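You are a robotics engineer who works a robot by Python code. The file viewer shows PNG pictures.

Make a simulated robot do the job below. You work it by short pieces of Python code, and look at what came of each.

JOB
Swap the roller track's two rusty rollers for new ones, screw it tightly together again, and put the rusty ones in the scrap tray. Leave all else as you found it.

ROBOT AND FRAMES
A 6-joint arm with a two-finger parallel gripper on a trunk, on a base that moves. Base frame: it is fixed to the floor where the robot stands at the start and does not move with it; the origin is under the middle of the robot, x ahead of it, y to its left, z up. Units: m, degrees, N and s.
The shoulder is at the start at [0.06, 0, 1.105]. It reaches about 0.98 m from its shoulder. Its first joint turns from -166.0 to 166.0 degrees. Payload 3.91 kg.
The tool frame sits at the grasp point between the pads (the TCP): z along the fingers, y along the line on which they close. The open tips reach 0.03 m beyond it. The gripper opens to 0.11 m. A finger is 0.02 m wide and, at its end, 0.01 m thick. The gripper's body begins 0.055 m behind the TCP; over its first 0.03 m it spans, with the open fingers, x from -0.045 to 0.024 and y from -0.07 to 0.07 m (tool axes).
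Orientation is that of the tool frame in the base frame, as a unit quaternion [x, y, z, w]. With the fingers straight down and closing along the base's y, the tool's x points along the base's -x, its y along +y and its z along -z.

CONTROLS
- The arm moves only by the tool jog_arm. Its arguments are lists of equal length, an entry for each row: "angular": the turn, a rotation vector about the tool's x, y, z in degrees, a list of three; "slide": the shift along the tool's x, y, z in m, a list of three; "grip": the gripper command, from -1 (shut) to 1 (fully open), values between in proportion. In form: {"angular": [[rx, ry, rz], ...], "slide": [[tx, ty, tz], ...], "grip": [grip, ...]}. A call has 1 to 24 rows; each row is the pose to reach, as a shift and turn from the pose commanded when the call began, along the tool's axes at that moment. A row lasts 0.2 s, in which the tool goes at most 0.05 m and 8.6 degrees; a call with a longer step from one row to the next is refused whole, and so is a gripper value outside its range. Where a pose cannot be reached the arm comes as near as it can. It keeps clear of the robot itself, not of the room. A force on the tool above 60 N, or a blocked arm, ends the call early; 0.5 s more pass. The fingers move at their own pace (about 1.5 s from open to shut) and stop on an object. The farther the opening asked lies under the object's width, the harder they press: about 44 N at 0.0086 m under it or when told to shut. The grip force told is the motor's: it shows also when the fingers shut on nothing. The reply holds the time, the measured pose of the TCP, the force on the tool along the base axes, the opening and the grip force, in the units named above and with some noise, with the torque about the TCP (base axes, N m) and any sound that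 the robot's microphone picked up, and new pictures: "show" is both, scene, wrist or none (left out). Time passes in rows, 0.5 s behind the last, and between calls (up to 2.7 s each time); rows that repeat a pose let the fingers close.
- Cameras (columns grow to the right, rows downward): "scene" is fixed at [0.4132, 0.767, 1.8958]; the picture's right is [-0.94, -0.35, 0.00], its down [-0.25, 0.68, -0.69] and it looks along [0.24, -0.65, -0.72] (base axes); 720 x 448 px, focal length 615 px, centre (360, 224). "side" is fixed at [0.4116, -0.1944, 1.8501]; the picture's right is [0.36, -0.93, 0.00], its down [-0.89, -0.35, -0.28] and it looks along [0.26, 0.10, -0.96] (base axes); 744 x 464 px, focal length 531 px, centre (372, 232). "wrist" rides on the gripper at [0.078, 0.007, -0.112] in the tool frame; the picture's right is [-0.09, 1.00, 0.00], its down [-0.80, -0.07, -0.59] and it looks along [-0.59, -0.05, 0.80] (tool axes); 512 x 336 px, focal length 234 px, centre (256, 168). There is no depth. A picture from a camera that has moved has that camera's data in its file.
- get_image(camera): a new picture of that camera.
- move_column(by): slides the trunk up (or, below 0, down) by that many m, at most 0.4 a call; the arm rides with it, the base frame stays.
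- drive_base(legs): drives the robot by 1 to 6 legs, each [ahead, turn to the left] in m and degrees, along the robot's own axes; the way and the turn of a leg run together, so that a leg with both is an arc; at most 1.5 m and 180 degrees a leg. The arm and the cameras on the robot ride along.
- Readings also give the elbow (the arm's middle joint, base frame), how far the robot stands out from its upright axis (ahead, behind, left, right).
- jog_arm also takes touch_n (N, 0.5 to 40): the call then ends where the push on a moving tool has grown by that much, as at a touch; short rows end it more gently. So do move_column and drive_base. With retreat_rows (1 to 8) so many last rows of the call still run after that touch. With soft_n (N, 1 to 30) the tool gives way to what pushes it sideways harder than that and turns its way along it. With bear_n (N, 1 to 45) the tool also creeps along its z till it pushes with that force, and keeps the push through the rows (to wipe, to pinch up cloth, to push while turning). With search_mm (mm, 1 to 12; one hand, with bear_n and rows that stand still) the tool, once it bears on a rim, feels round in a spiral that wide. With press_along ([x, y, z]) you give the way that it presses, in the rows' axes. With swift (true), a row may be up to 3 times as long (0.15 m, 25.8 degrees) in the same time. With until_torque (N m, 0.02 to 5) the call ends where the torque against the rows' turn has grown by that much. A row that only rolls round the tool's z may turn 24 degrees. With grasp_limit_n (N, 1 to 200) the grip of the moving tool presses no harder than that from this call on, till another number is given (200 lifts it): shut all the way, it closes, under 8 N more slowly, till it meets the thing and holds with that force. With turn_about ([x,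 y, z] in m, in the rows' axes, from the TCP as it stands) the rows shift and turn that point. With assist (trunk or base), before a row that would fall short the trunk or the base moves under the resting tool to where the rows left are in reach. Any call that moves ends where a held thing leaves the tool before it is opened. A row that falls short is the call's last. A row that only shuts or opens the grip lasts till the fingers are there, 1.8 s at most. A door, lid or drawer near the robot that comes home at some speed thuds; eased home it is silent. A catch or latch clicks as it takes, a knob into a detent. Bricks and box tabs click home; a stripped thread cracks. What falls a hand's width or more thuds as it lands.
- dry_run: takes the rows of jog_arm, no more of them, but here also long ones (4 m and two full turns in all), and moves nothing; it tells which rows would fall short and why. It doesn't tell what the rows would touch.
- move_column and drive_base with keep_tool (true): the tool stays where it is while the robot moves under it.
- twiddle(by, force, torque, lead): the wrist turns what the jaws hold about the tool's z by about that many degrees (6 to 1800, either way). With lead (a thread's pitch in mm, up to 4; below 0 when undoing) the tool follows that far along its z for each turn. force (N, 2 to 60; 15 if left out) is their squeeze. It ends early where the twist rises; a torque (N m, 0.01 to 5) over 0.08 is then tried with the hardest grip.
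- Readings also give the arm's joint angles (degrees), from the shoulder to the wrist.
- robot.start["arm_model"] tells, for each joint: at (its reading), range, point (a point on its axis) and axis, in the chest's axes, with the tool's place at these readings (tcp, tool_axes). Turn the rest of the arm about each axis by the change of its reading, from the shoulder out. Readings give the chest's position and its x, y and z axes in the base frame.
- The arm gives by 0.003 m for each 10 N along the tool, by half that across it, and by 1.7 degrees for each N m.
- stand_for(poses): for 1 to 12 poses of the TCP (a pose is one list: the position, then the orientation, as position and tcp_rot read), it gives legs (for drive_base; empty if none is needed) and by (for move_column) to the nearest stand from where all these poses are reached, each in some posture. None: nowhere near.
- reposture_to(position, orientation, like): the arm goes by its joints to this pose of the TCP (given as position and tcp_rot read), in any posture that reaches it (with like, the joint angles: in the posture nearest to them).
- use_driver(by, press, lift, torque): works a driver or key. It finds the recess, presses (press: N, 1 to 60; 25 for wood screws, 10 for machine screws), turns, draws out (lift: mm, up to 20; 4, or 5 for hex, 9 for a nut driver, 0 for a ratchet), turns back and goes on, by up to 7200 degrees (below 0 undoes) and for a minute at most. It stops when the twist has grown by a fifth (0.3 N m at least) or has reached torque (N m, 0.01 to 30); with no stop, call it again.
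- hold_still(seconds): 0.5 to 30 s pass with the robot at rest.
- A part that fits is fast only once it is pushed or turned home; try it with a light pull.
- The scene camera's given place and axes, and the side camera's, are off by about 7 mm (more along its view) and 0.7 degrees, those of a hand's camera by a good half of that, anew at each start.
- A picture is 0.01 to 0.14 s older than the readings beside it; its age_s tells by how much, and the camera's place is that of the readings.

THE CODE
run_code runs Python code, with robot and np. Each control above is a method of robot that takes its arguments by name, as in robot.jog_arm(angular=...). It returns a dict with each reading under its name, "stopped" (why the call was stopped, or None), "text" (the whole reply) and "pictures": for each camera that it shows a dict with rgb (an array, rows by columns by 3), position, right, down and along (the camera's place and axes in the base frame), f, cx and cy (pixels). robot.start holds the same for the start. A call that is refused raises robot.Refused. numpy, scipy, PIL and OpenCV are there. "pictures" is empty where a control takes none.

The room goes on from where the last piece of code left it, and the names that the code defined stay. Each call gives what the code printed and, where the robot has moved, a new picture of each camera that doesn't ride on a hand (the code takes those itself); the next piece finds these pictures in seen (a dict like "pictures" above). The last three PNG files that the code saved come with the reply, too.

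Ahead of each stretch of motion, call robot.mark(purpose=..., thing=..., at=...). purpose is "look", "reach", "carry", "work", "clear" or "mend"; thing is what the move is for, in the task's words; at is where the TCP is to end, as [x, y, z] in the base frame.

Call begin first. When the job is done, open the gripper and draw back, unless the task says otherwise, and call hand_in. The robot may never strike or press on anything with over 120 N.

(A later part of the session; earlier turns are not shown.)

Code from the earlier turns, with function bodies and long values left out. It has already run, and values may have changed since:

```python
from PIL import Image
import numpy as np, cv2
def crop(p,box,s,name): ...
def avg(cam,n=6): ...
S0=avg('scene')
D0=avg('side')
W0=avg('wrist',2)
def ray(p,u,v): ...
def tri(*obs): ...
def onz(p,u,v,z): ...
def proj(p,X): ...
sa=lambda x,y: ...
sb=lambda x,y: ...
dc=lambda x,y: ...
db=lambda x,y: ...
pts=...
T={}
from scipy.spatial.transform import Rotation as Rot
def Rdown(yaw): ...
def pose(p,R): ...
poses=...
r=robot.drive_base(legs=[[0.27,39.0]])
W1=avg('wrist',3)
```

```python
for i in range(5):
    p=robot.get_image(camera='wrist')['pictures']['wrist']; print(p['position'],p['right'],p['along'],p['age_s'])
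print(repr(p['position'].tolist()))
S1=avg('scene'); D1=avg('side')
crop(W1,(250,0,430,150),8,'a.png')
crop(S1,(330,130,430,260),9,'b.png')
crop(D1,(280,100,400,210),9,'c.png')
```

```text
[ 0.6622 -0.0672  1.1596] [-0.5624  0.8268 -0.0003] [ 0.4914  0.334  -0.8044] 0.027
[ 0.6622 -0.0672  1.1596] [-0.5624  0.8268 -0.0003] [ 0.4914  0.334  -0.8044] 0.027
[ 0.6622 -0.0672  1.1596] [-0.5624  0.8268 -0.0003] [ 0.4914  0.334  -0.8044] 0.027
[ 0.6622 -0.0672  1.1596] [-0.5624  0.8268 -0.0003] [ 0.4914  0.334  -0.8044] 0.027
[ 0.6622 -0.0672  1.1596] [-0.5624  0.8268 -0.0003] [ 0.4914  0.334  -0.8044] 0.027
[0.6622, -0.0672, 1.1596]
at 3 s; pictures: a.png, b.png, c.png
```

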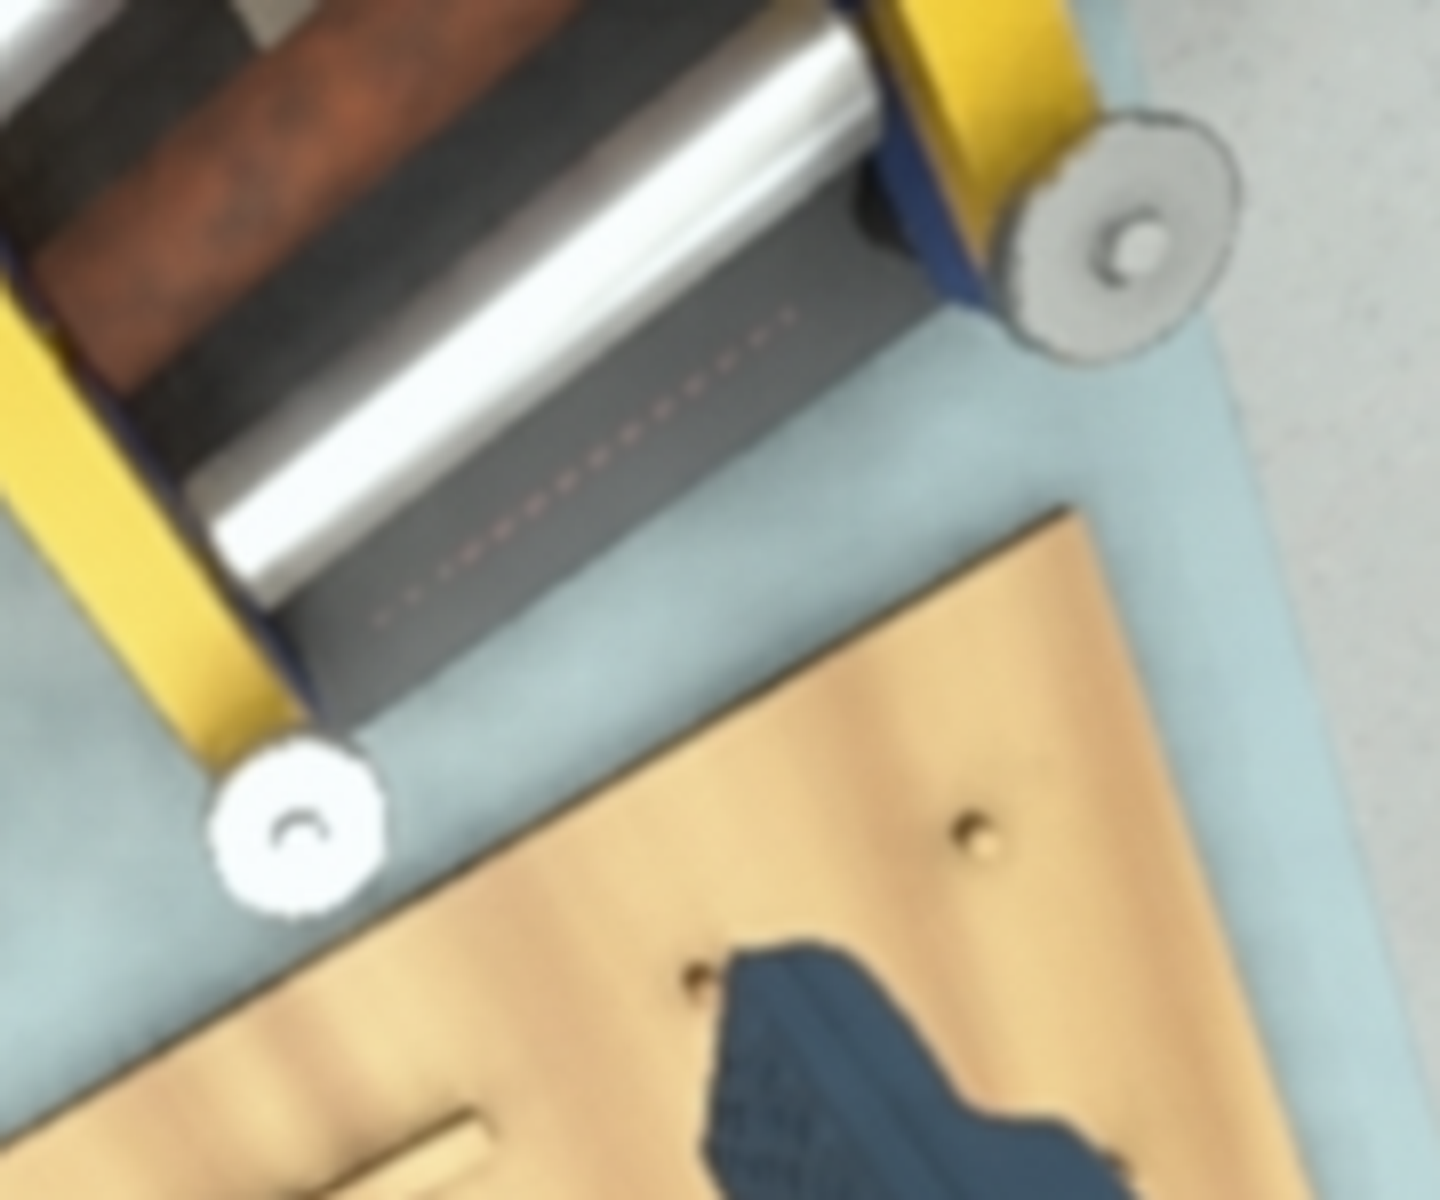

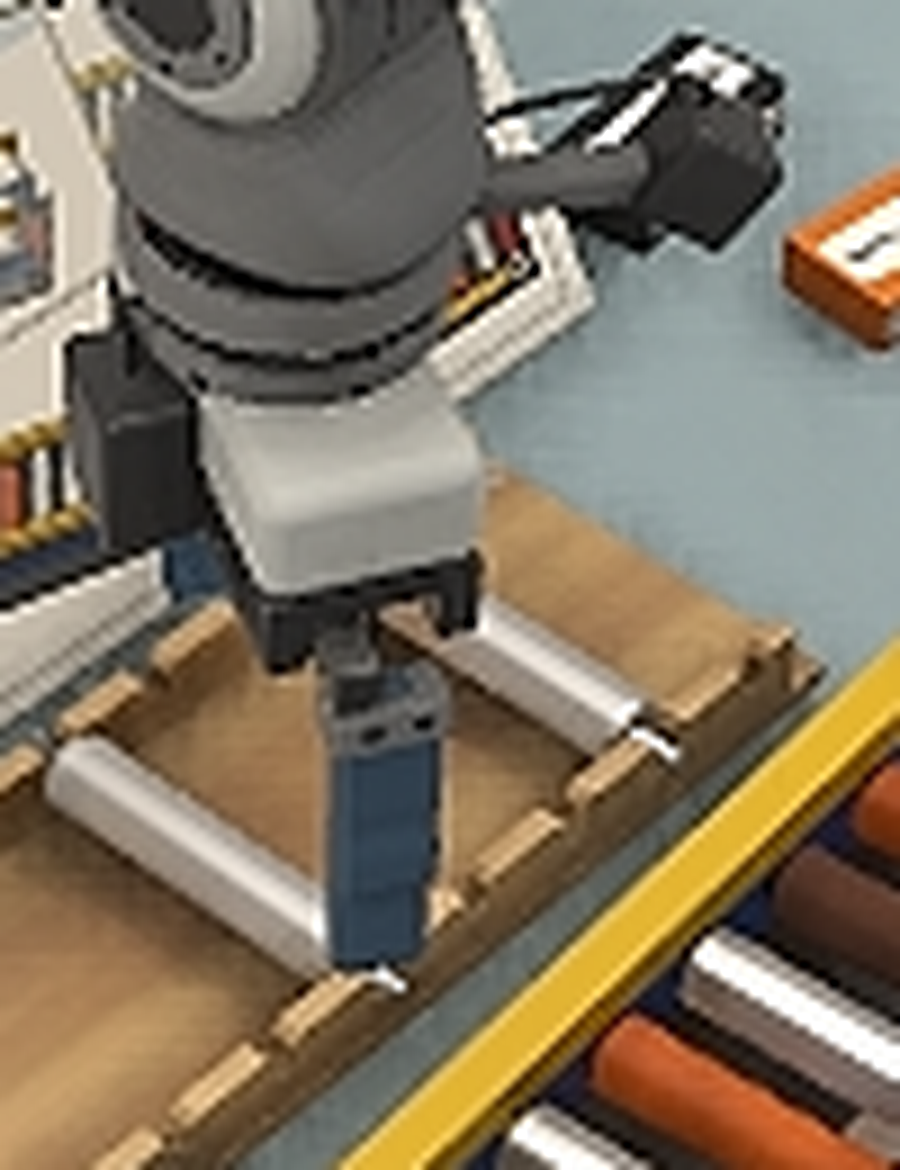

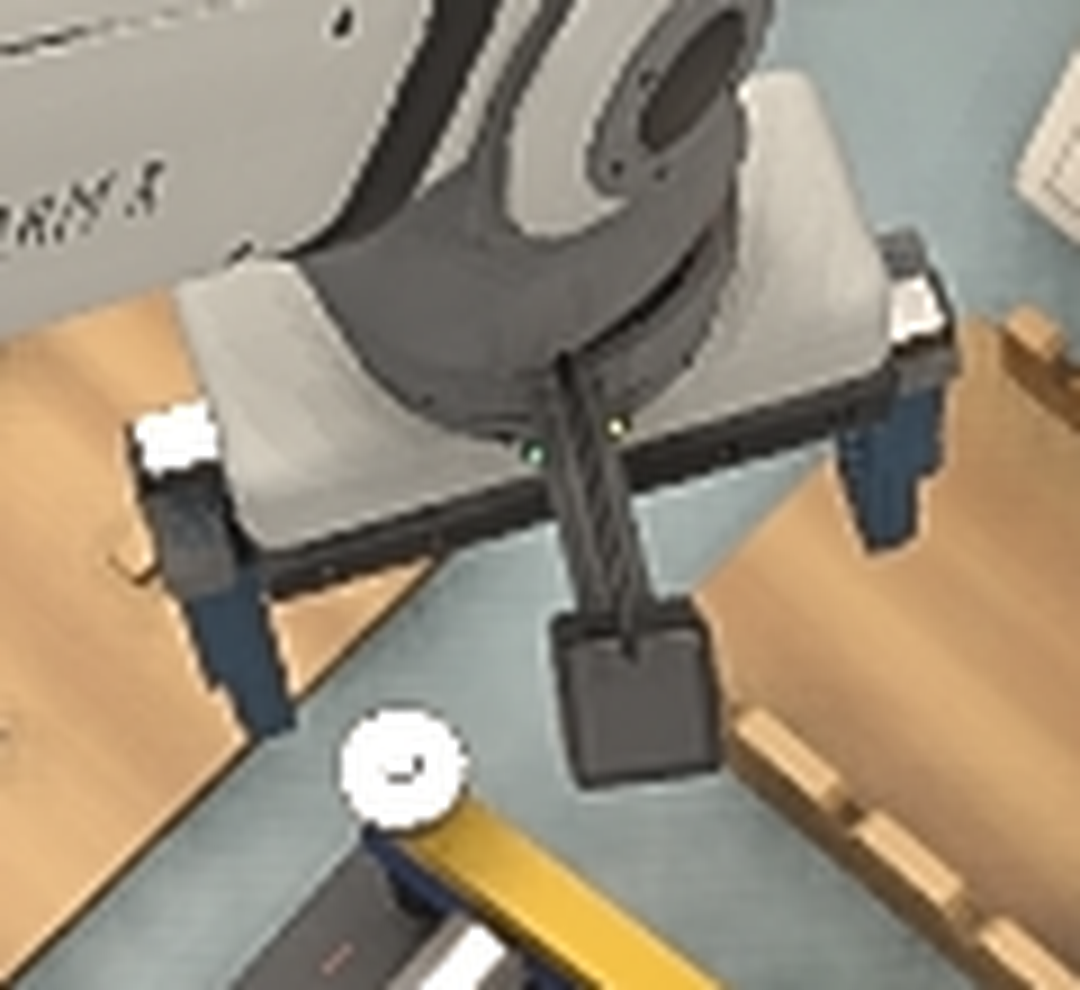

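```python
for i in range(5):
    r=robot.hold_still(seconds=0.5)
    p=robot.get_image(camera='wrist')['pictures']['wrist']
    print(r['position'],r['tcp_rot'],r['ft_force'],r['moment'],r['joint angles'],r['chest position'],r['elbow'],r['robot x, y, heading'],'|',p['position'],p['right'],p['along'])
print(r['text'])
```

```text
[0.7284, -0.0232, 1.0481] [-0.335, 0.942, 0.0, 0.001] [0.4, -0.1, 1.0] [0.0, 0.01, 0.02] [57.4, 15.7, 0.0, 117.9, 0.0, 46.5, -57.4] [0.2645, 0.0771, 1.1061] [0.4482, 0.0683, 1.4816] [0.2595, 0.0755, 39.2] | [ 0.6644 -0.0659  1.1596] [-0.5629  0.8265 -0.0003] [ 0.4912  0.3342 -0.8044]
[0.7276, -0.0224, 1.0471] [-0.335, 0.942, 0.0, 0.001] [-0.9, 0.2, -0.1] [0.0, -0.02, 0.0] [57.4, 15.7, 0.0, 117.9, 0.0, 46.5, -57.4] [0.2644, 0.0768, 1.1045] [0.4488, 0.0671, 1.4803] [0.266, 0.073, 39.2] | [ 0.6637 -0.0669  1.1591] [-0.5614  0.8276 -0.0002] [ 0.4927  0.3339 -0.8036]
[0.7275, -0.0225, 1.0471] [-0.335, 0.942, 0.0, 0.001] [0.6, -0.4, 0.0] [-0.03, 0.03, 0.01] [57.4, 15.7, 0.0, 117.9, 0.0, 46.5, -57.4] [0.2643, 0.0767, 1.1045] [0.4488, 0.0671, 1.4803] [0.2659, 0.073, 39.2] | [ 0.6637 -0.067   1.1591] [-0.5614  0.8276 -0.0002] [ 0.4927  0.3339 -0.8036]
[0.7275, -0.0224, 1.0471] [-0.335, 0.942, 0.0, 0.001] [-0.5, -0.1, -0.1] [0.0, -0.04, 0.03] [57.4, 15.7, 0.0, 117.9, 0.0, 46.5, -57.4] [0.2643, 0.0767, 1.1045] [0.4488, 0.0671, 1.4803] [0.266, 0.073, 39.2] | [ 0.6637 -0.067   1.1591] [-0.5614  0.8276 -0.0002] [ 0.4927  0.334  -0.8036]
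[0.7276, -0.0224, 1.0471] [-0.335, 0.942, 0.0, 0.001] [-1.5, 0.0, 0.3] [-0.04, 0.0, 0.02] [57.4, 15.7, 0.0, 117.9, 0.0, 46.5, -57.4] [0.2643, 0.0767, 1.1045] [0.4488, 0.0671, 1.4803] [0.266, 0.073, 39.2] | [ 0.6637 -0.067   1.1591] [-0.5614  0.8276 -0.0002] [ 0.4927  0.3339 -0.8036]
time: 5.2
position: [0.7276, -0.0224, 1.0471]
tcp_rot: [-0.335, 0.942, 0.0, 0.001]
ft_force: [-1.5, 0.0, 0.3]
mean force: [-0.15, -0.33, 0.33]
moment: [-0.04, 0.0, 0.02]
finger_gap: 0.11
gripper_force: 0.0
joint angles: [57.4, 15.7, 0.0, 117.9, 0.0, 46.5, -57.4]
elbow: [0.4488, 0.0671, 1.4803]
trunk travel left (down, up): [-0.53, 0.08]
robot x, y, heading: [0.266, 0.073, 39.2]
stands out: [0.353, 0.26, 0.263, 0.44]
chest position: [0.2643, 0.0767, 1.1045]
chest axes: [[0.7744, 0.6327, 0.0], [-0.6327, 0.7744, 0.0], [0.0, 0.0, 1.0]]
at 5 s; pictures: scene, side
```

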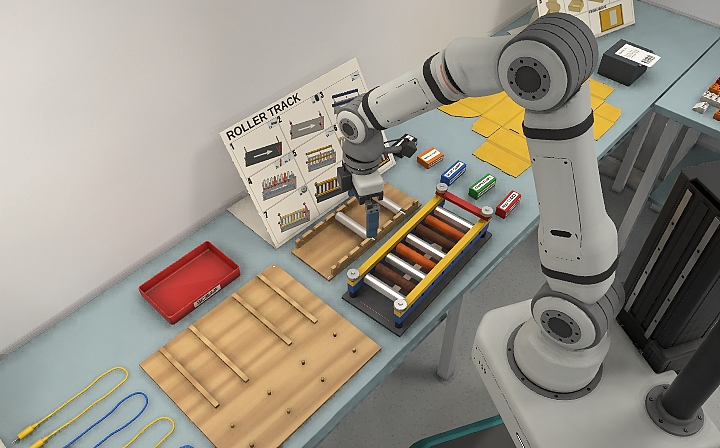

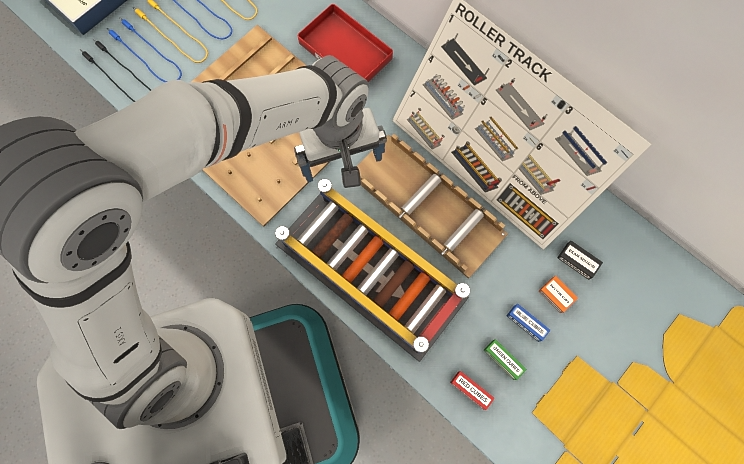

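```python
from scipy.optimize import least_squares
def camR(p): 
    M=np.array([p['right'],p['down'],p['along']],float).T
    U,_,V=np.linalg.svd(M);return U@V
Rt=Rot.from_quat([0,1,0,0]).as_matrix()
Rc_t=Rt.T@camR(W0); pc_t=np.array([0.078,0.007,-0.112]); print(Rc_t)
def projt(X,R=Rc_t,p=pc_t):
    q=(np.array(X)-p)@R;return np.array([256+233.5*q[...,0]/q[...,2],168+233.5*q[...,1]/q[...,2]]).T
for y in(-0.055,0.055):
    for x in (0.01,-0.01): print(x,y,projt([x,y,0.03])*3)
W1b=avg('wrist',3)
crop(W1b,(140,115,200,175),16,'a.png'); crop(W1b,(320,100,380,160),16,'b.png')
```

```text
[[-0.0885 -0.8016 -0.5913]
 [ 0.9961 -0.0713 -0.0524]
 [-0.0001 -0.5936  0.8048]]
0.01 -0.055 [520.3825 391.3753]
-0.01 -0.055 [544.9636 465.4634]
0.01 0.055 [1016.0473  350.9535]
-0.01 0.055 [1005.7083  430.5686]
at 5 s; pictures: a.png, b.png
```

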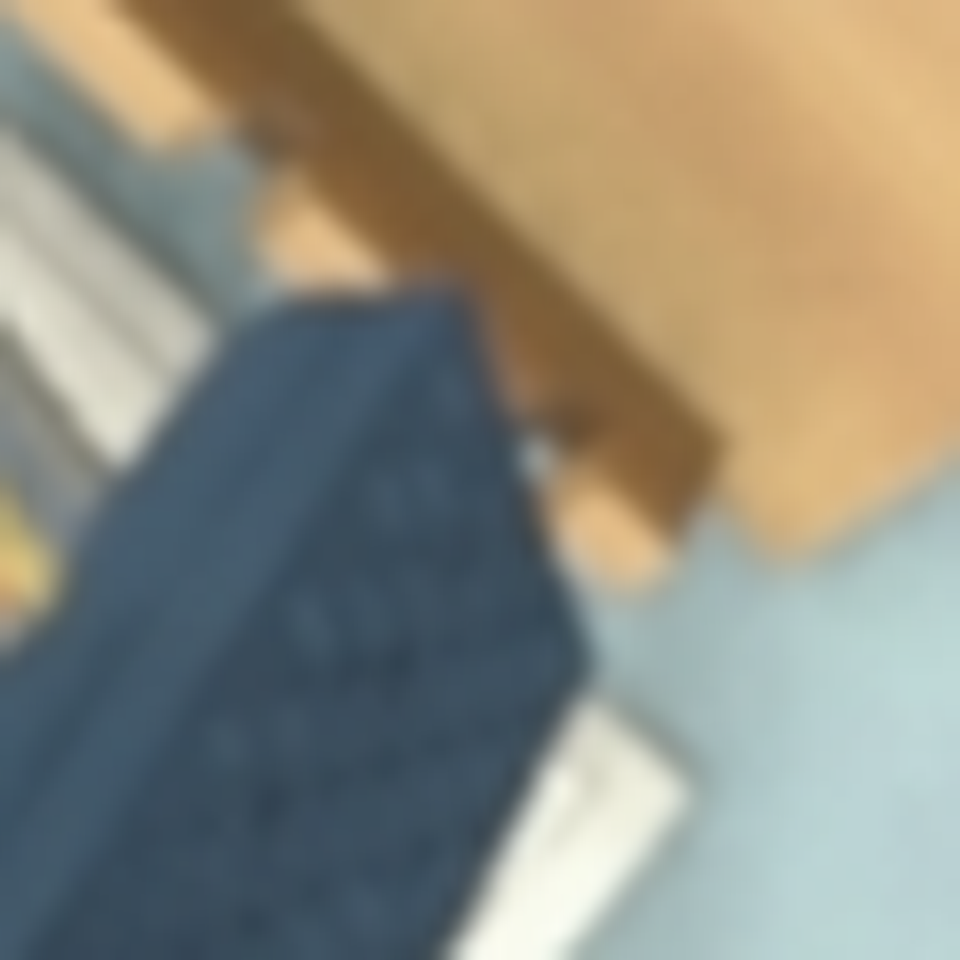

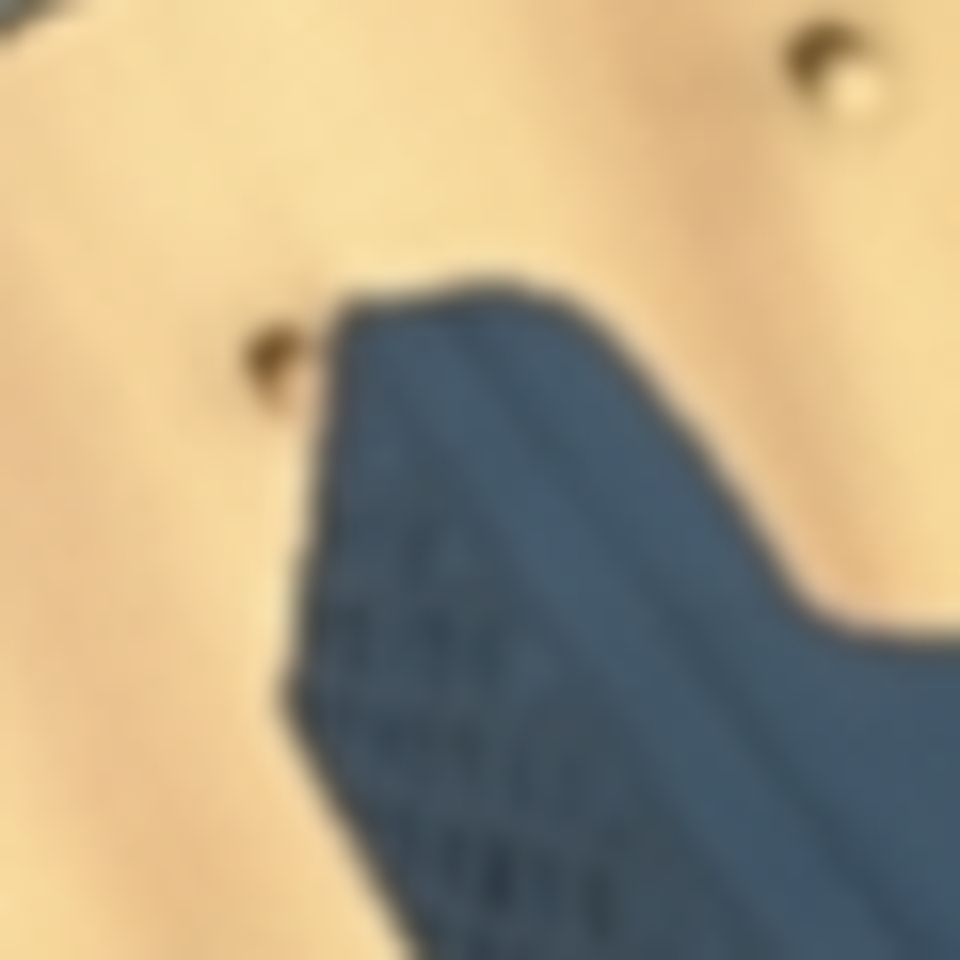

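```python
AM=robot.start['arm_model']
def fk(r,chest=None):
    q=np.array(r['joint angles'])-np.array(AM['at'])
    R_=np.eye(3);t=np.zeros(3)
    for i in range(7):
        a=np.array(AM['axis'][i]);
        if np.linalg.norm(a)<.5: continue
        Ri=Rot.from_rotvec(a/np.linalg.norm(a)*np.radians(q[i])).as_matrix();pi=np.array(AM['point'][i])
        t=t+R_@(pi-Ri@pi);R_=R_@Ri
    p=R_@np.array(AM['tcp'])+t;Rr=R_@np.array(AM['tool_axes']).T
    C=Rot.from_euler('z',39.25,degrees=True).as_matrix()
    c=np.array([0.2646,0.0766,1.1049]) if chest is None else chest
    return c+C@p,Rot.from_matrix(C@Rr)
print(fk(r)[0],fk(r)[1].as_quat())
VIEWS={}  # name -> dict(p,R,rgb)
def toolfromcam(p):
    R_=camR(p)@Rc_t.T; return np.array(p['position'])-R_@pc_t,Rot.from_matrix(R_)
VIEWS['w1']=dict(p=np.array([0.728,-0.0226,1.0473]),R=Rdown(39.2),rgb=W1b['rgb'])
VIEWS['w0']=dict(p=np.array([0.2966,-0.3702,1.0474]),R=Rdown(0),rgb=W0['rgb'])
print(toolfromcam(W1b)[0],toolfromcam(W1)[0],toolfromcam(W0)[0])
OBS=[]  # (view,point,u,v,sigma)
for k,(a,b) in pts.items():
    s=0.4 if k[:3] in('nut','bsc','rsc') or k[0]=='p' else 0.8
    if k in('baseNL','baseNR'): continue
    OBS+= [('S',k,*a,s),('D',k,*b,s)]
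wa=lambda x,y:(250+x/8,y/8); w3=lambda x,y:(x/3,y/3)
OBS+=[('w1','nutFL',*wa(299,829),.4),('w1','nutNL',*wa(1128,240),.6),('w1','p1',*wa(986,843),.6),('w1','bcornNR',*wa(1075,512),1),
('w1','bscrew',*w3(636,512),.5),('w1','rscrew',*w3(719,336),.5),('w1','bat1n',*w3(931,426),1),('w1','bat2n',*w3(985,512),1),('w1','ax1',*w3(528,72),1)]
FING=[([0.01,-0.055,0.03],169.06,132.5),([-0.01,-0.055,0.03],177.4,157.0),([0.01,0.055,0.03],341.1,118.6),([-0.01,0.055,0.03],337.5,144.1)]
LEVEL=[['nutFL','nutNL'],['nutFR','nutNR'],['p%d'%i for i in range(1,9)],['bat%d%s'%(i,s) for i in range(1,5) for s in 'nf'],['trayNR','trayFR','trayFL','trayNL'],['ax1','ax2']]
KNOWN=[] # (point,axis,value,sigma)
CAL={}
def cam_of(v,cal=None,dv=None):
    cal=cal or CAL
    if v in('S','D'):
        p=S0 if v=='S' else D0;c=cal[v];R_=camR(p)
        return p['position']+R_@c[:3],R_@Rot.from_rotvec(c[3:]).as_matrix(),p['f'],p['cx'],p['cy']
    c=cal['W'];V=VIEWS[v];d=(dv if dv is not None else cal.get('dv',{})).get(v,np.zeros(6))
    Rv=Rot.from_rotvec(d[3:]).as_matrix()@V['R'].as_matrix()
    return V['p']+d[:3]+Rv@(pc_t+Rc_t@c[:3]),Rv@Rc_t@Rot.from_rotvec(c[3:]).as_matrix(),233.5,256,168
def pj(cam,X):
    o,R_,f,cx,cy=cam;q=(np.array(X)-o)@R_;return np.stack([cx+f*q[...,0]/q[...,2],cy+f*q[...,1]/q[...,2]],-1)
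def bp(v,u,w,z):
    o,R_,f,cx,cy=cam_of(v);d=R_@np.array([(u-cx)/f,(w-cy)/f,1]);return o+d*(z-o[2])/d[2]
def BA(show=True):
    names=sorted({o[1] for o in OBS});vs=sorted({o[0] for o in OBS}-{'S','D'})
    x0=np.concatenate([np.zeros(18+6*len(vs))]+[T[n] for n in names])
    def un(x):
        cal={'S':x[:6],'D':x[6:12],'W':x[12:18],'dv':{v:x[18+6*i:24+6*i] for i,v in enumerate(vs)}}
        return cal,dict(zip(names,x[18+6*len(vs):].reshape(-1,3)))
    def f(x):
        cal,X=un(x);cams={v:cam_of(v,cal) for v in vs+['S','D']};res=[]
        for v,n,u,w,s in OBS: res+=list((pj(cams[v],X[n])-[u,w])/s)
        c=cal['W'];ct=(pc_t+Rc_t@c[:3],Rc_t@Rot.from_rotvec(c[3:]).as_matrix(),233.5,256,168)
        for Xf,u,w in FING: res+=list((pj(ct,Xf)-[u,w])/0.8)
        for k in 'SD': res+=list(cal[k]/[.005,.005,.01,.008,.008,.008])
        res+=list(c/[.003,.003,.006,.005,.005,.005])
        for v in vs: res+=list(cal['dv'][v]/[.0004,.0004,.0004,.001,.001,.001])
        for g in LEVEL:
            z=np.array([X[n][2] for n in g if n in X]);res+=list((z-z.mean())/0.0003)
        for n,a,val,s in KNOWN: res.append((X[n][a]-val)/s)
        return np.array(res)
    s=least_squares(f,x0,x_scale=0.001,loss='soft_l1');cal,X=un(s.x);CAL.update(cal);T.update(X)
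    if show:
        for k in 'SDW': print(k,cal[k][:3]*1000,np.degrees(cal[k][3:]))
        rr=f(s.x);print('rms',np.sqrt(np.mean(rr**2)),'fing',rr[2*len(OBS):2*len(OBS)+2*len(FING)].round(1))
        for i,o in enumerate(OBS):
            if np.hypot(*rr[2*i:2*i+2])>2: print('big',o[:2],rr[2*i:2*i+2]*o[4])
BA()
for k,v in T.items(): print(k,v)
```

```text
[ 0.7274 -0.022   1.0471] [-0.3359  0.9419  0.0005 -0.0007]
[ 0.7288 -0.023   1.0473] [ 0.7271 -0.0232  1.0477] [ 0.2982 -0.3696  1.0467]
S [-1.052   2.5369  1.0948] [-0.6567 -0.8909 -0.3152]
D [2.6997 2.3844 1.3424] [-0.1826 -0.0316  0.2045]
W [ 1.2853 -1.8635  6.184 ] [ 0.0079 -0.1924  0.0137]
rms 0.37414021794326846 fing [-0.1 -0.8  0.6  0.5 -0.1 -1.1 -0.2  1.5]
nutFL [0.7298 0.0247 0.882 ]
nutNL [0.6117 0.0633 0.882 ]
nutFR [ 0.6287 -0.2897  0.889 ]
nutNR [ 0.5103 -0.2513  0.889 ]
baseNL [0.592  0.0818 0.8397]
baseNR [ 0.4795 -0.2576  0.8433]
bscrew [0.9297 0.0143 0.8049]
rscrew [ 0.8009 -0.0035  0.8046]
bcornNR [0.6282 0.1259 0.8048]
bcornFL [1.0651 0.3398 0.8061]
p1 [0.6758 0.1553 0.8129]
p2 [0.7268 0.1348 0.8129]
p3 [0.7091 0.2386 0.8129]
p4 [0.76   0.2181 0.8129]
p5 [0.7423 0.322  0.8129]
p6 [0.7932 0.3017 0.8129]
p7 [0.7752 0.4053 0.8129]
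p8 [0.8261 0.3851 0.8129]
bat1n [0.778  0.1206 0.8119]
bat2n [0.8049 0.1885 0.812 ]
bat3n [0.8466 0.2939 0.812 ]
bat4n [0.8734 0.3618 0.812 ]
bat1f [0.9445 0.054  0.8119]
bat2f [0.9731 0.1215 0.812 ]
bat3f [1.0142 0.2266 0.812 ]
bat4f [1.0413 0.2946 0.8119]
trayNR [0.9907 0.0595 0.8265]
trayFR [1.0977 0.0174 0.8265]
trayFL [1.1654 0.1908 0.8265]
trayNL [1.0584 0.2309 0.8265]
ax1 [ 0.7413 -0.1304  0.8217]
ax2 [ 0.6995 -0.2363  0.8217]
at 5 s; pictures: none, as the robot has not moved
```

```python
from scipy.spatial.transform import Slerp
CMD=dict(p=np.array([0.7278,-0.0225,1.0473]),R=Rdown(39.2),g=1.0)
LOG=[]
def G(gap): return float(np.clip(gap/0.055-1,-1,1))
def head(R): x=-R.as_matrix()[:,0];return np.degrees(np.arctan2(x[1],x[0]))
def meas(r):
    p=robot.get_image(camera='wrist')['pictures']['wrist'];pc,Rc=toolfromcam(p)
    ch=np.array(r['chest position']);pf,Rf=fk(r,None if abs(ch[2]-1.1049)<0.003 else np.array([0.2646,0.0766,ch[2]]))
    pr=np.array(r['position']);Rr=Rot.from_quat(r['tcp_rot'])
    return dict(pr=pr,pc=pc,pf=pf,p=0.45*pr+0.2*pc+0.35*pf,R=Rot.concatenate([Rr,Rc,Rf]).mean(),rgb=p['rgb'])
def rep(r,lab=''):
    m=meas(r);LOG.append((lab,dict(CMD),m,r))
    print(lab,'t',r['time'],'stop',r['stopped'],'| p',m['p'],'hd %.2f'%head(m['R']),'| dev mm rd',((m['pr']-CMD['p'])*1e3).round(1),'cam',((m['pc']-CMD['p'])*1e3).round(1),'fk',((m['pf']-CMD['p'])*1e3).round(1),'rot',np.degrees((m['R']*CMD['R'].inv()).as_rotvec()).round(2))
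    print('   F',r.get('mean force',r['ft_force']),'M',r['moment'],'gap',r['finger_gap'],'gf',r['gripper_force'],'q',r['joint angles'],'chest z',r['chest position'][2])
    std=('time','position','tcp_rot','ft_force','mean force','moment','finger_gap','gripper_force','joint angles','elbow','trunk travel','robot x','stands out','chest')
    for ln in r['text'].split('\n'):
        if not ln.startswith(std): print('   >>',ln)
    return m
def rows(ps,Rs,gs):
    Ri=CMD['R'].inv()
    return dict(angular=[np.degrees((Ri*R).as_rotvec()).tolist() for R in Rs],slide=[Ri.apply(p-CMD['p']).tolist() for p in ps],grip=[float(g) for g in gs])
def path(wps,v=0.04,w=7.5,blend=0.03,endv=0.25):
    # wps: list of (p,R or None,g or None); rounded corners, eased speed
    P=[CMD['p']];Rr=[CMD['R']];Gs=[CMD['g']]
    for p,R,g in wps: P.append(np.array(p,float));Rr.append(R if R is not None else Rr[-1]);Gs.append(g if g is not None else Gs[-1])
    L=[max(np.linalg.norm(P[i+1]-P[i])/v,np.degrees((Rr[i].inv()*Rr[i+1]).magnitude())/w,1e-3) for i in range(len(P)-1)]
    s=np.r_[0,np.cumsum(L)];P=np.array(P);sl=Slerp(s,Rot.concatenate(Rr))
    n=max(2,int(np.ceil(s[-1]+1.6)))
    wt=np.ones(n);wt[0]=0.45;wt[-1]=endv
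    if n>3: wt[-2]=0.7
    u=np.cumsum(wt)/wt.sum()*s[-1];u[-1]=s[-1]
    ps=[];b=blend/v
    for x in u:
        h=min(b,x,s[-1]-x);xs=np.linspace(x-h,x+h,9)
        ps.append(np.array([np.interp(xs,s,P[:,k]).mean() for k in range(3)]))
    return ps,[sl(min(x,s[-1])) for x in u],[np.interp(x,s,Gs) for x in u]
def run(ps,Rs,gs,lab='',sync=False,**kw):
    for i in range(0,len(ps),24):
        r=robot.jog_arm(**rows(ps[i:i+24],Rs[i:i+24],gs[i:i+24]),**kw)
        j=min(i+24,len(ps))-1;CMD.update(p=np.array(ps[j]),R=Rs[j],g=gs[j])
        if r['stopped']: break
    m=rep(r,lab)
    if r['stopped'] or sync: CMD.update(p=m['p'].copy()); print('   (synced)')
    global RL,ML; RL,ML=r,m
    return r
def go(wps,lab='',v=0.04,w=7.5,blend=0.03,hold=0,**kw):
    ps,Rs,gs=path(wps,v,w,blend)
    return run(ps+[ps[-1]]*hold,Rs+[Rs[-1]]*hold,gs+[gs[-1]]*hold,lab,**kw)
def snap(name,fn='a.png',s=3,box=(0,0,512,230),usecmd=0.5):
    p=avg('wrist',3)
    VIEWS[name]=dict(p=usecmd*CMD['p']+(1-usecmd)*ML['p'],R=ML['R'],rgb=p['rgb'])
    if fn: crop(p,box,s,fn)
HD=-17.9
robot.mark(purpose='reach',thing='far left thumb nut',at=[0.730,0.0247,0.905])
r=go([([0.7298,0.0247,0.955],Rdown(HD),G(0.046))],'over FL')
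snap('w2')
print(pj(cam_of('w2'),T['nutFL'])*3)
```

```text
over FL t 7.9 stop None | p [0.7294 0.0248 0.9561] hd -17.77 | dev mm rd [-0.1 -0.1  1.1] cam [-1.7 -0.5  1.6] fk [-0.2  0.6  0.7] rot [-0.15 -0.08  0.13]
   F [-0.4, -0.5, 0.0] M [-0.02, 0.02, 0.03] gap 0.0512 gf 0.1 q [51.2, 24.3, 0.0, 123.6, -0.3, 32.0, 6.0] chest z 1.1045
   >> joints allow a turn about the tool's z of: [160.0, -170.0]
[766.0995 337.1618]
at 8 s; pictures: scene, side, a.png
```

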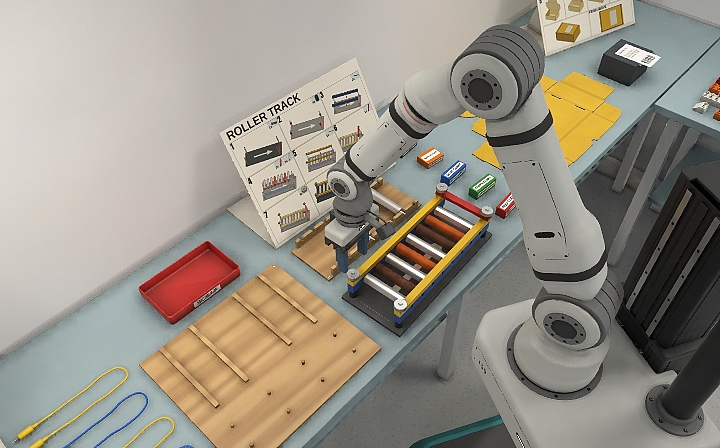

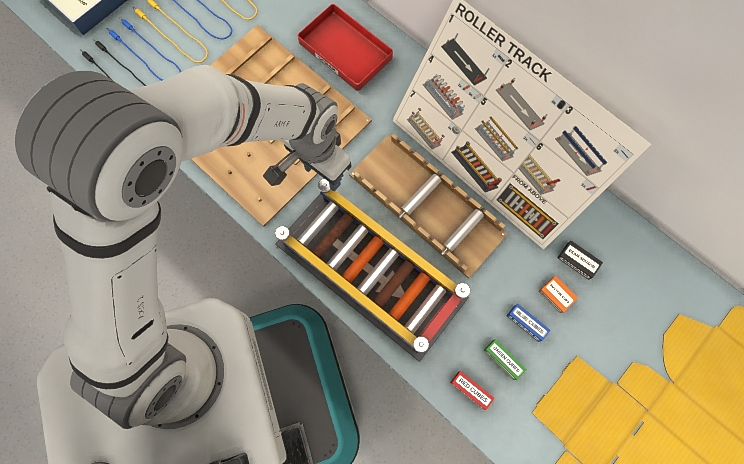

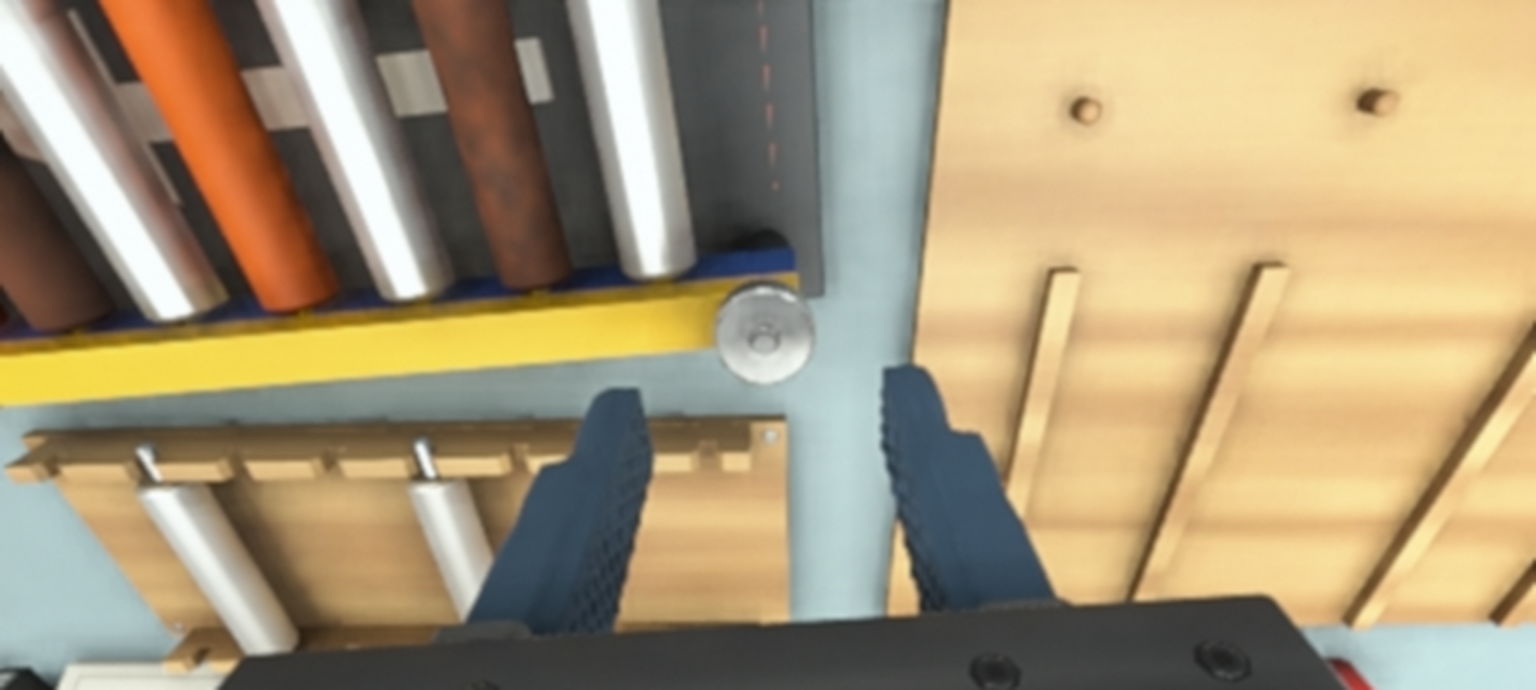

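```python
crop(VIEWS['w2']['rgb'],(190,60,320,165),10,'a.png')
crop(VIEWS['w2']['rgb'],(330,15,490,115),8,'b.png')
crop(S0,(340,260,420,335),14,'c.png')
```

```text
at 8 s; pictures: a.png, b.png, c.png
```

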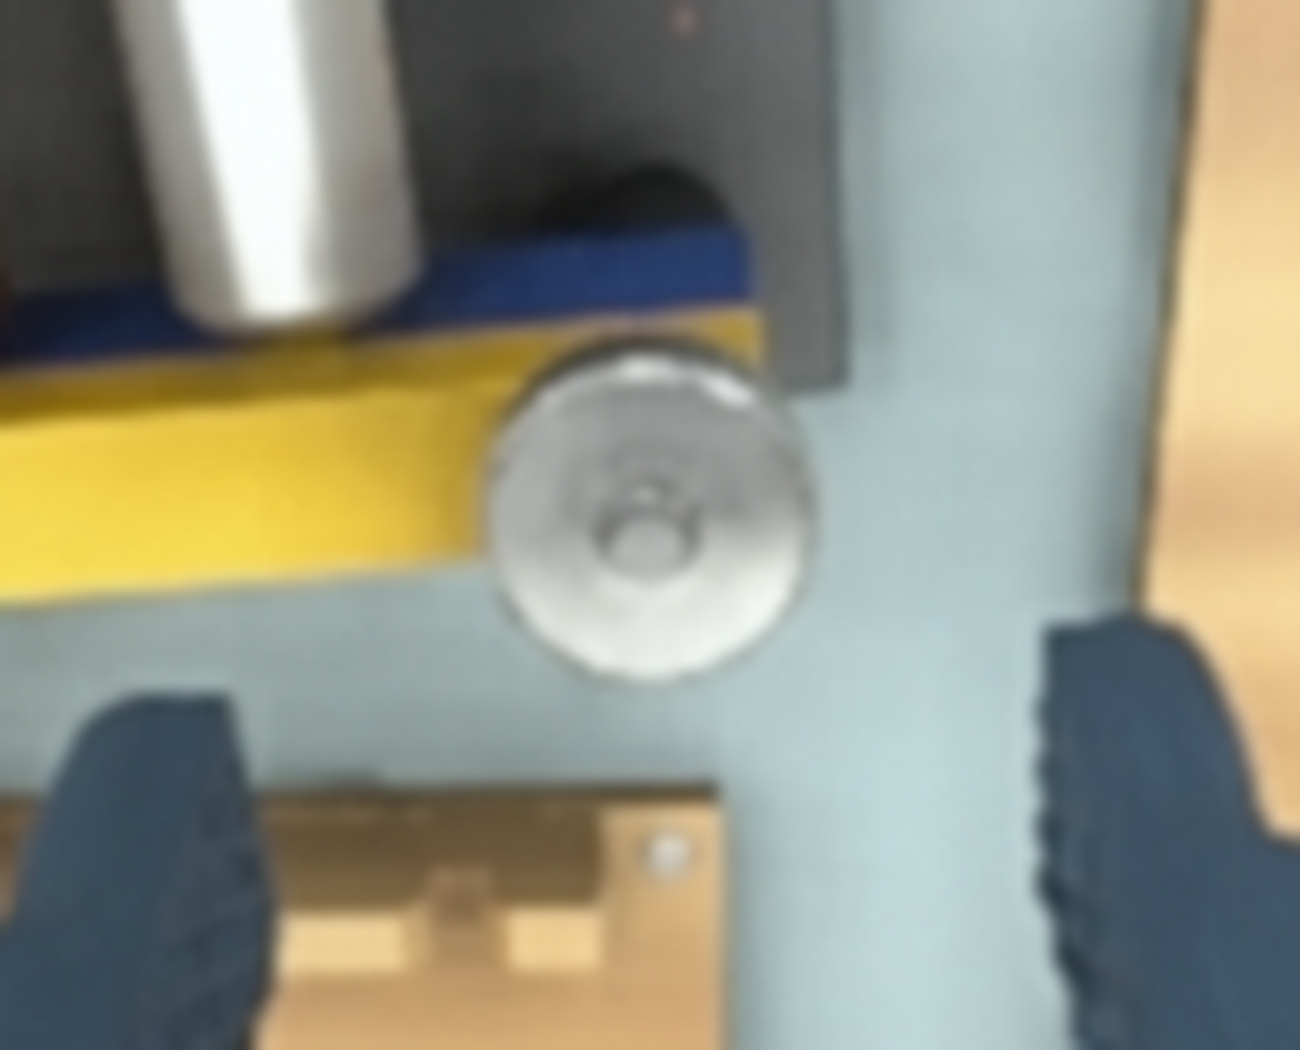

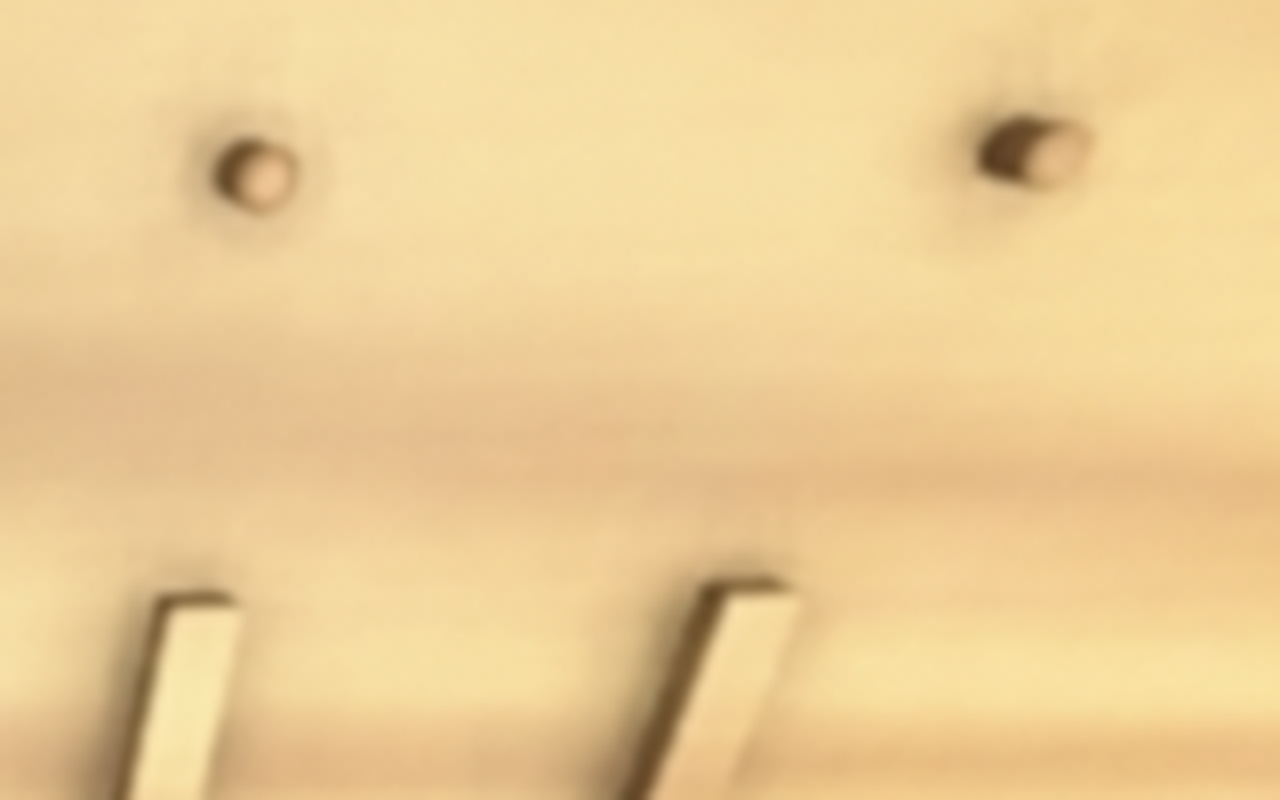

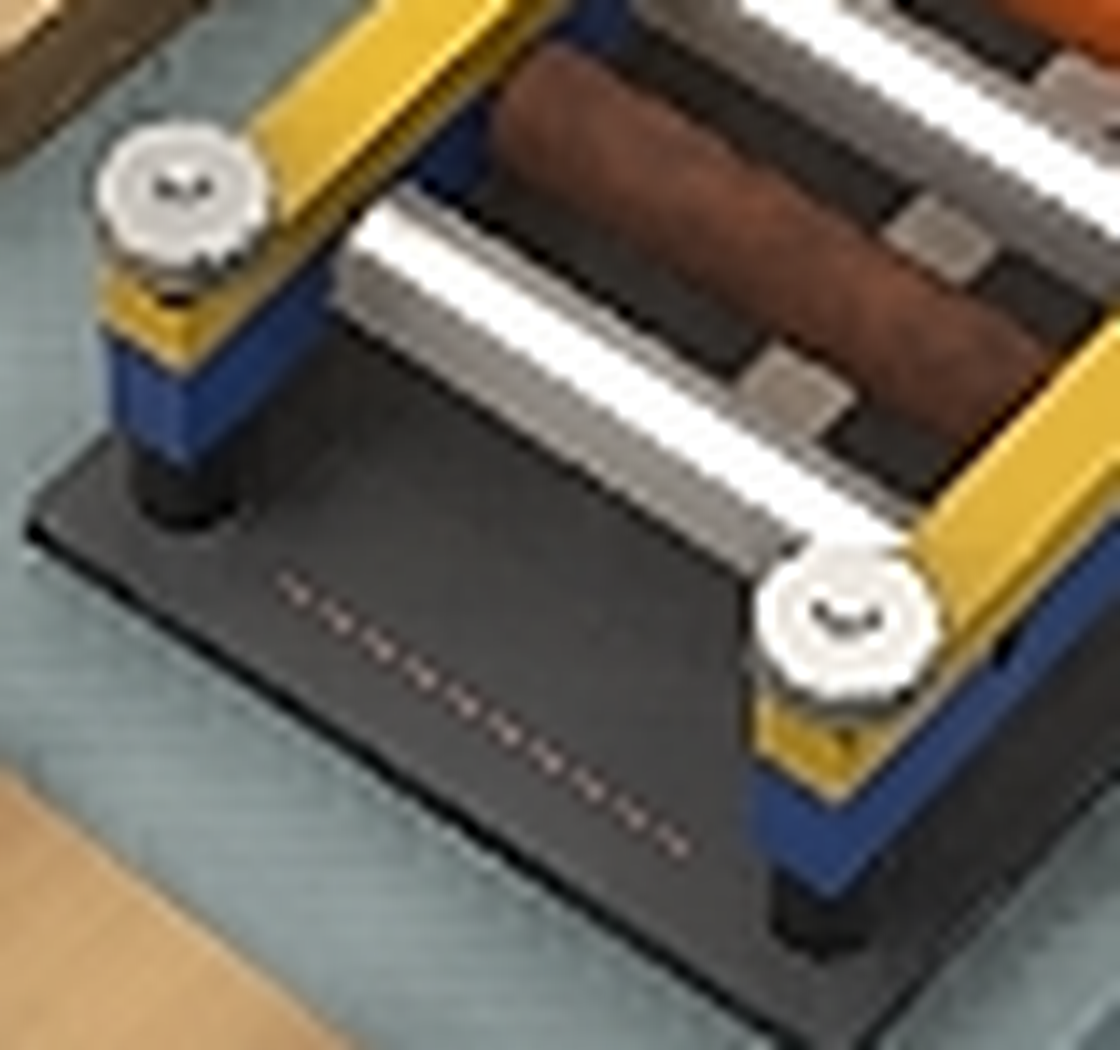

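```python
a2=lambda x,y:(190+x/10,60+y/10); b2=lambda x,y:(330+x/8,15+y/8); sc=lambda x,y:(340+x/14,260+y/14)
OBS+=[('w2','nutFL',*a2(648,522),.4),('w2','rscrew',*a2(667,854),.3),('w2','p2',*b2(268,179),.5),('w2','p4',*b2(1060,154),.5),
('w2','bat1n',*b2(203,625),1),('w2','bat2n',*b2(760,615),1),('w2','ax1',*w3(421,443),1),('w2','ax2',*w3(143,450),1),
('w2','ybot',*a2(758,308),.5),('S','ybot',*sc(180,375),.6),('w2','bbot',*a2(745,222),.5),('S','bbot',*sc(185,465),.6),('w2','baseFL',*a2(850,385),.5),('S','baseFL',*sc(28,512),.6),
('w2','rscrew2',*w3(178,627),.5),('D','rscrew2',*dc(1215,570),.4)]
LEVEL.append(['rscrew','rscrew2','bscrew'][:2])
for n in('ybot','bbot','baseFL'): T[n]=np.array([0.72,0.03,0.83])
T['rscrew2']=np.array([0.83,-0.35,0.805])
BA()
for k in ['nutFL','nutNL','nutFR','nutNR','p1','p2','p3','p4','ybot','bbot','baseFL','rscrew','rscrew2','ax1','ax2','bat1n']: print(k,T[k])
def NL(X,o=None,hd=HD):
    o=T['nutFL'] if o is None else o
    d=np.array(X)-[o[0],o[1],0];return Rot.from_euler('z',-hd,degrees=True).apply(d)
print('ybot',NL(T['ybot']),'bbot',NL(T['bbot']),NL(T['baseFL']))
for z in (0.858,0.862,0.866): print(z,'inner top',NL(bp('w2',*a2(200,412),z)),'outer top',NL(bp('w2',*a2(200,590),z)), 'scene',NL(bp('S',*sc(180,345),z)))
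z=T['nutFL'][2]
print([NL(bp('w2',*a2(*q),z)) for q in [(484,522),(813,522),(648,685),(648,355),(648,335),(607,545),(685,545)]])
```

```text
S [-0.962   3.2138  2.0501] [-0.5928 -0.8889 -0.268 ]
D [2.8996 2.7692 1.3202] [-0.151  -0.0116  0.2122]
W [ 1.9838 -1.804   6.2803] [ 0.0348 -0.3999 -0.0729]
rms 0.3801893777827802 fing [-0.2 -0.9  0.5  0.4 -0.2 -1.  -0.2  1.6]
nutFL [0.7297 0.0243 0.8823]
nutNL [0.612  0.0627 0.8823]
nutFR [ 0.6288 -0.2901  0.8896]
nutNR [ 0.5106 -0.2517  0.8896]
p1 [0.6761 0.1545 0.8137]
p2 [0.7274 0.1341 0.8137]
p3 [0.7094 0.2378 0.8137]
p4 [0.7602 0.2178 0.8138]
ybot [0.7259 0.0361 0.8535]
bbot [0.725  0.0358 0.8305]
baseFL [0.7517 0.038  0.8091]
rscrew [ 0.8011 -0.0046  0.8054]
rscrew2 [ 0.7878 -0.3385  0.8053]
ax1 [ 0.741  -0.1308  0.8228]
ax2 [ 0.6995 -0.2367  0.8228]
bat1n [0.7782 0.1194 0.8127]
ybot [-0.0073  0.0101  0.8535] bbot [-0.008   0.0095  0.8305] [0.0167 0.0198 0.8091]
0.858 inner top [-0.0038 -0.0402  0.858 ] outer top [ 0.0131 -0.0438  0.858 ] scene [-0.0059  0.0084  0.858 ]
0.862 inner top [-0.0052 -0.0393  0.862 ] outer top [ 0.0114 -0.0427  0.862 ] scene [-0.0079  0.0107  0.862 ]
0.866 inner top [-0.0066 -0.0383  0.866 ] outer top [ 0.0096 -0.0417  0.866 ] scene [-0.0099  0.013   0.866 ]
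[array([-0.0014, -0.0132,  0.8823]), array([0.0009, 0.0133, 0.8823]), array([ 0.0143, -0.0013,  0.8823]), array([-0.0139,  0.0013,  0.8823]), array([-0.0154,  0.0014,  0.8823]), array([ 0.0014, -0.0035,  0.8823]), array([0.002 , 0.0028, 0.8823])]
at 8 s; pictures: none, as the robot has not moved
```

```python
r=go([([0.7297,0.0243,0.901],None,G(0.040))],'at FL',v=0.025)
snap('w3',box=(190,70,320,175),s=10)
print((pj(cam_of('w3'),T['nutFL'])-[190,70])*10)
```

```text
at FL t 9.4 stop None | p [0.7292 0.0246 0.9007] hd -17.83 | dev mm rd [-0.6  0.4  0.1] cam [-0.8  0.  -1.5] fk [-0.1  0.2 -0.2] rot [-0.16  0.13  0.07]
   F [-0.5, -0.4, -0.2] M [0.01, 0.0, 0.0] gap 0.0395 gf 0.0 q [51.3, 31.4, 0.0, 124.1, -0.4, 24.6, 6.1] chest z 1.1045
   >> joints allow a turn about the tool's z of: [160.0, -180.0]
[643.3665 781.6403]
at 9 s; pictures: scene, side, a.png
```

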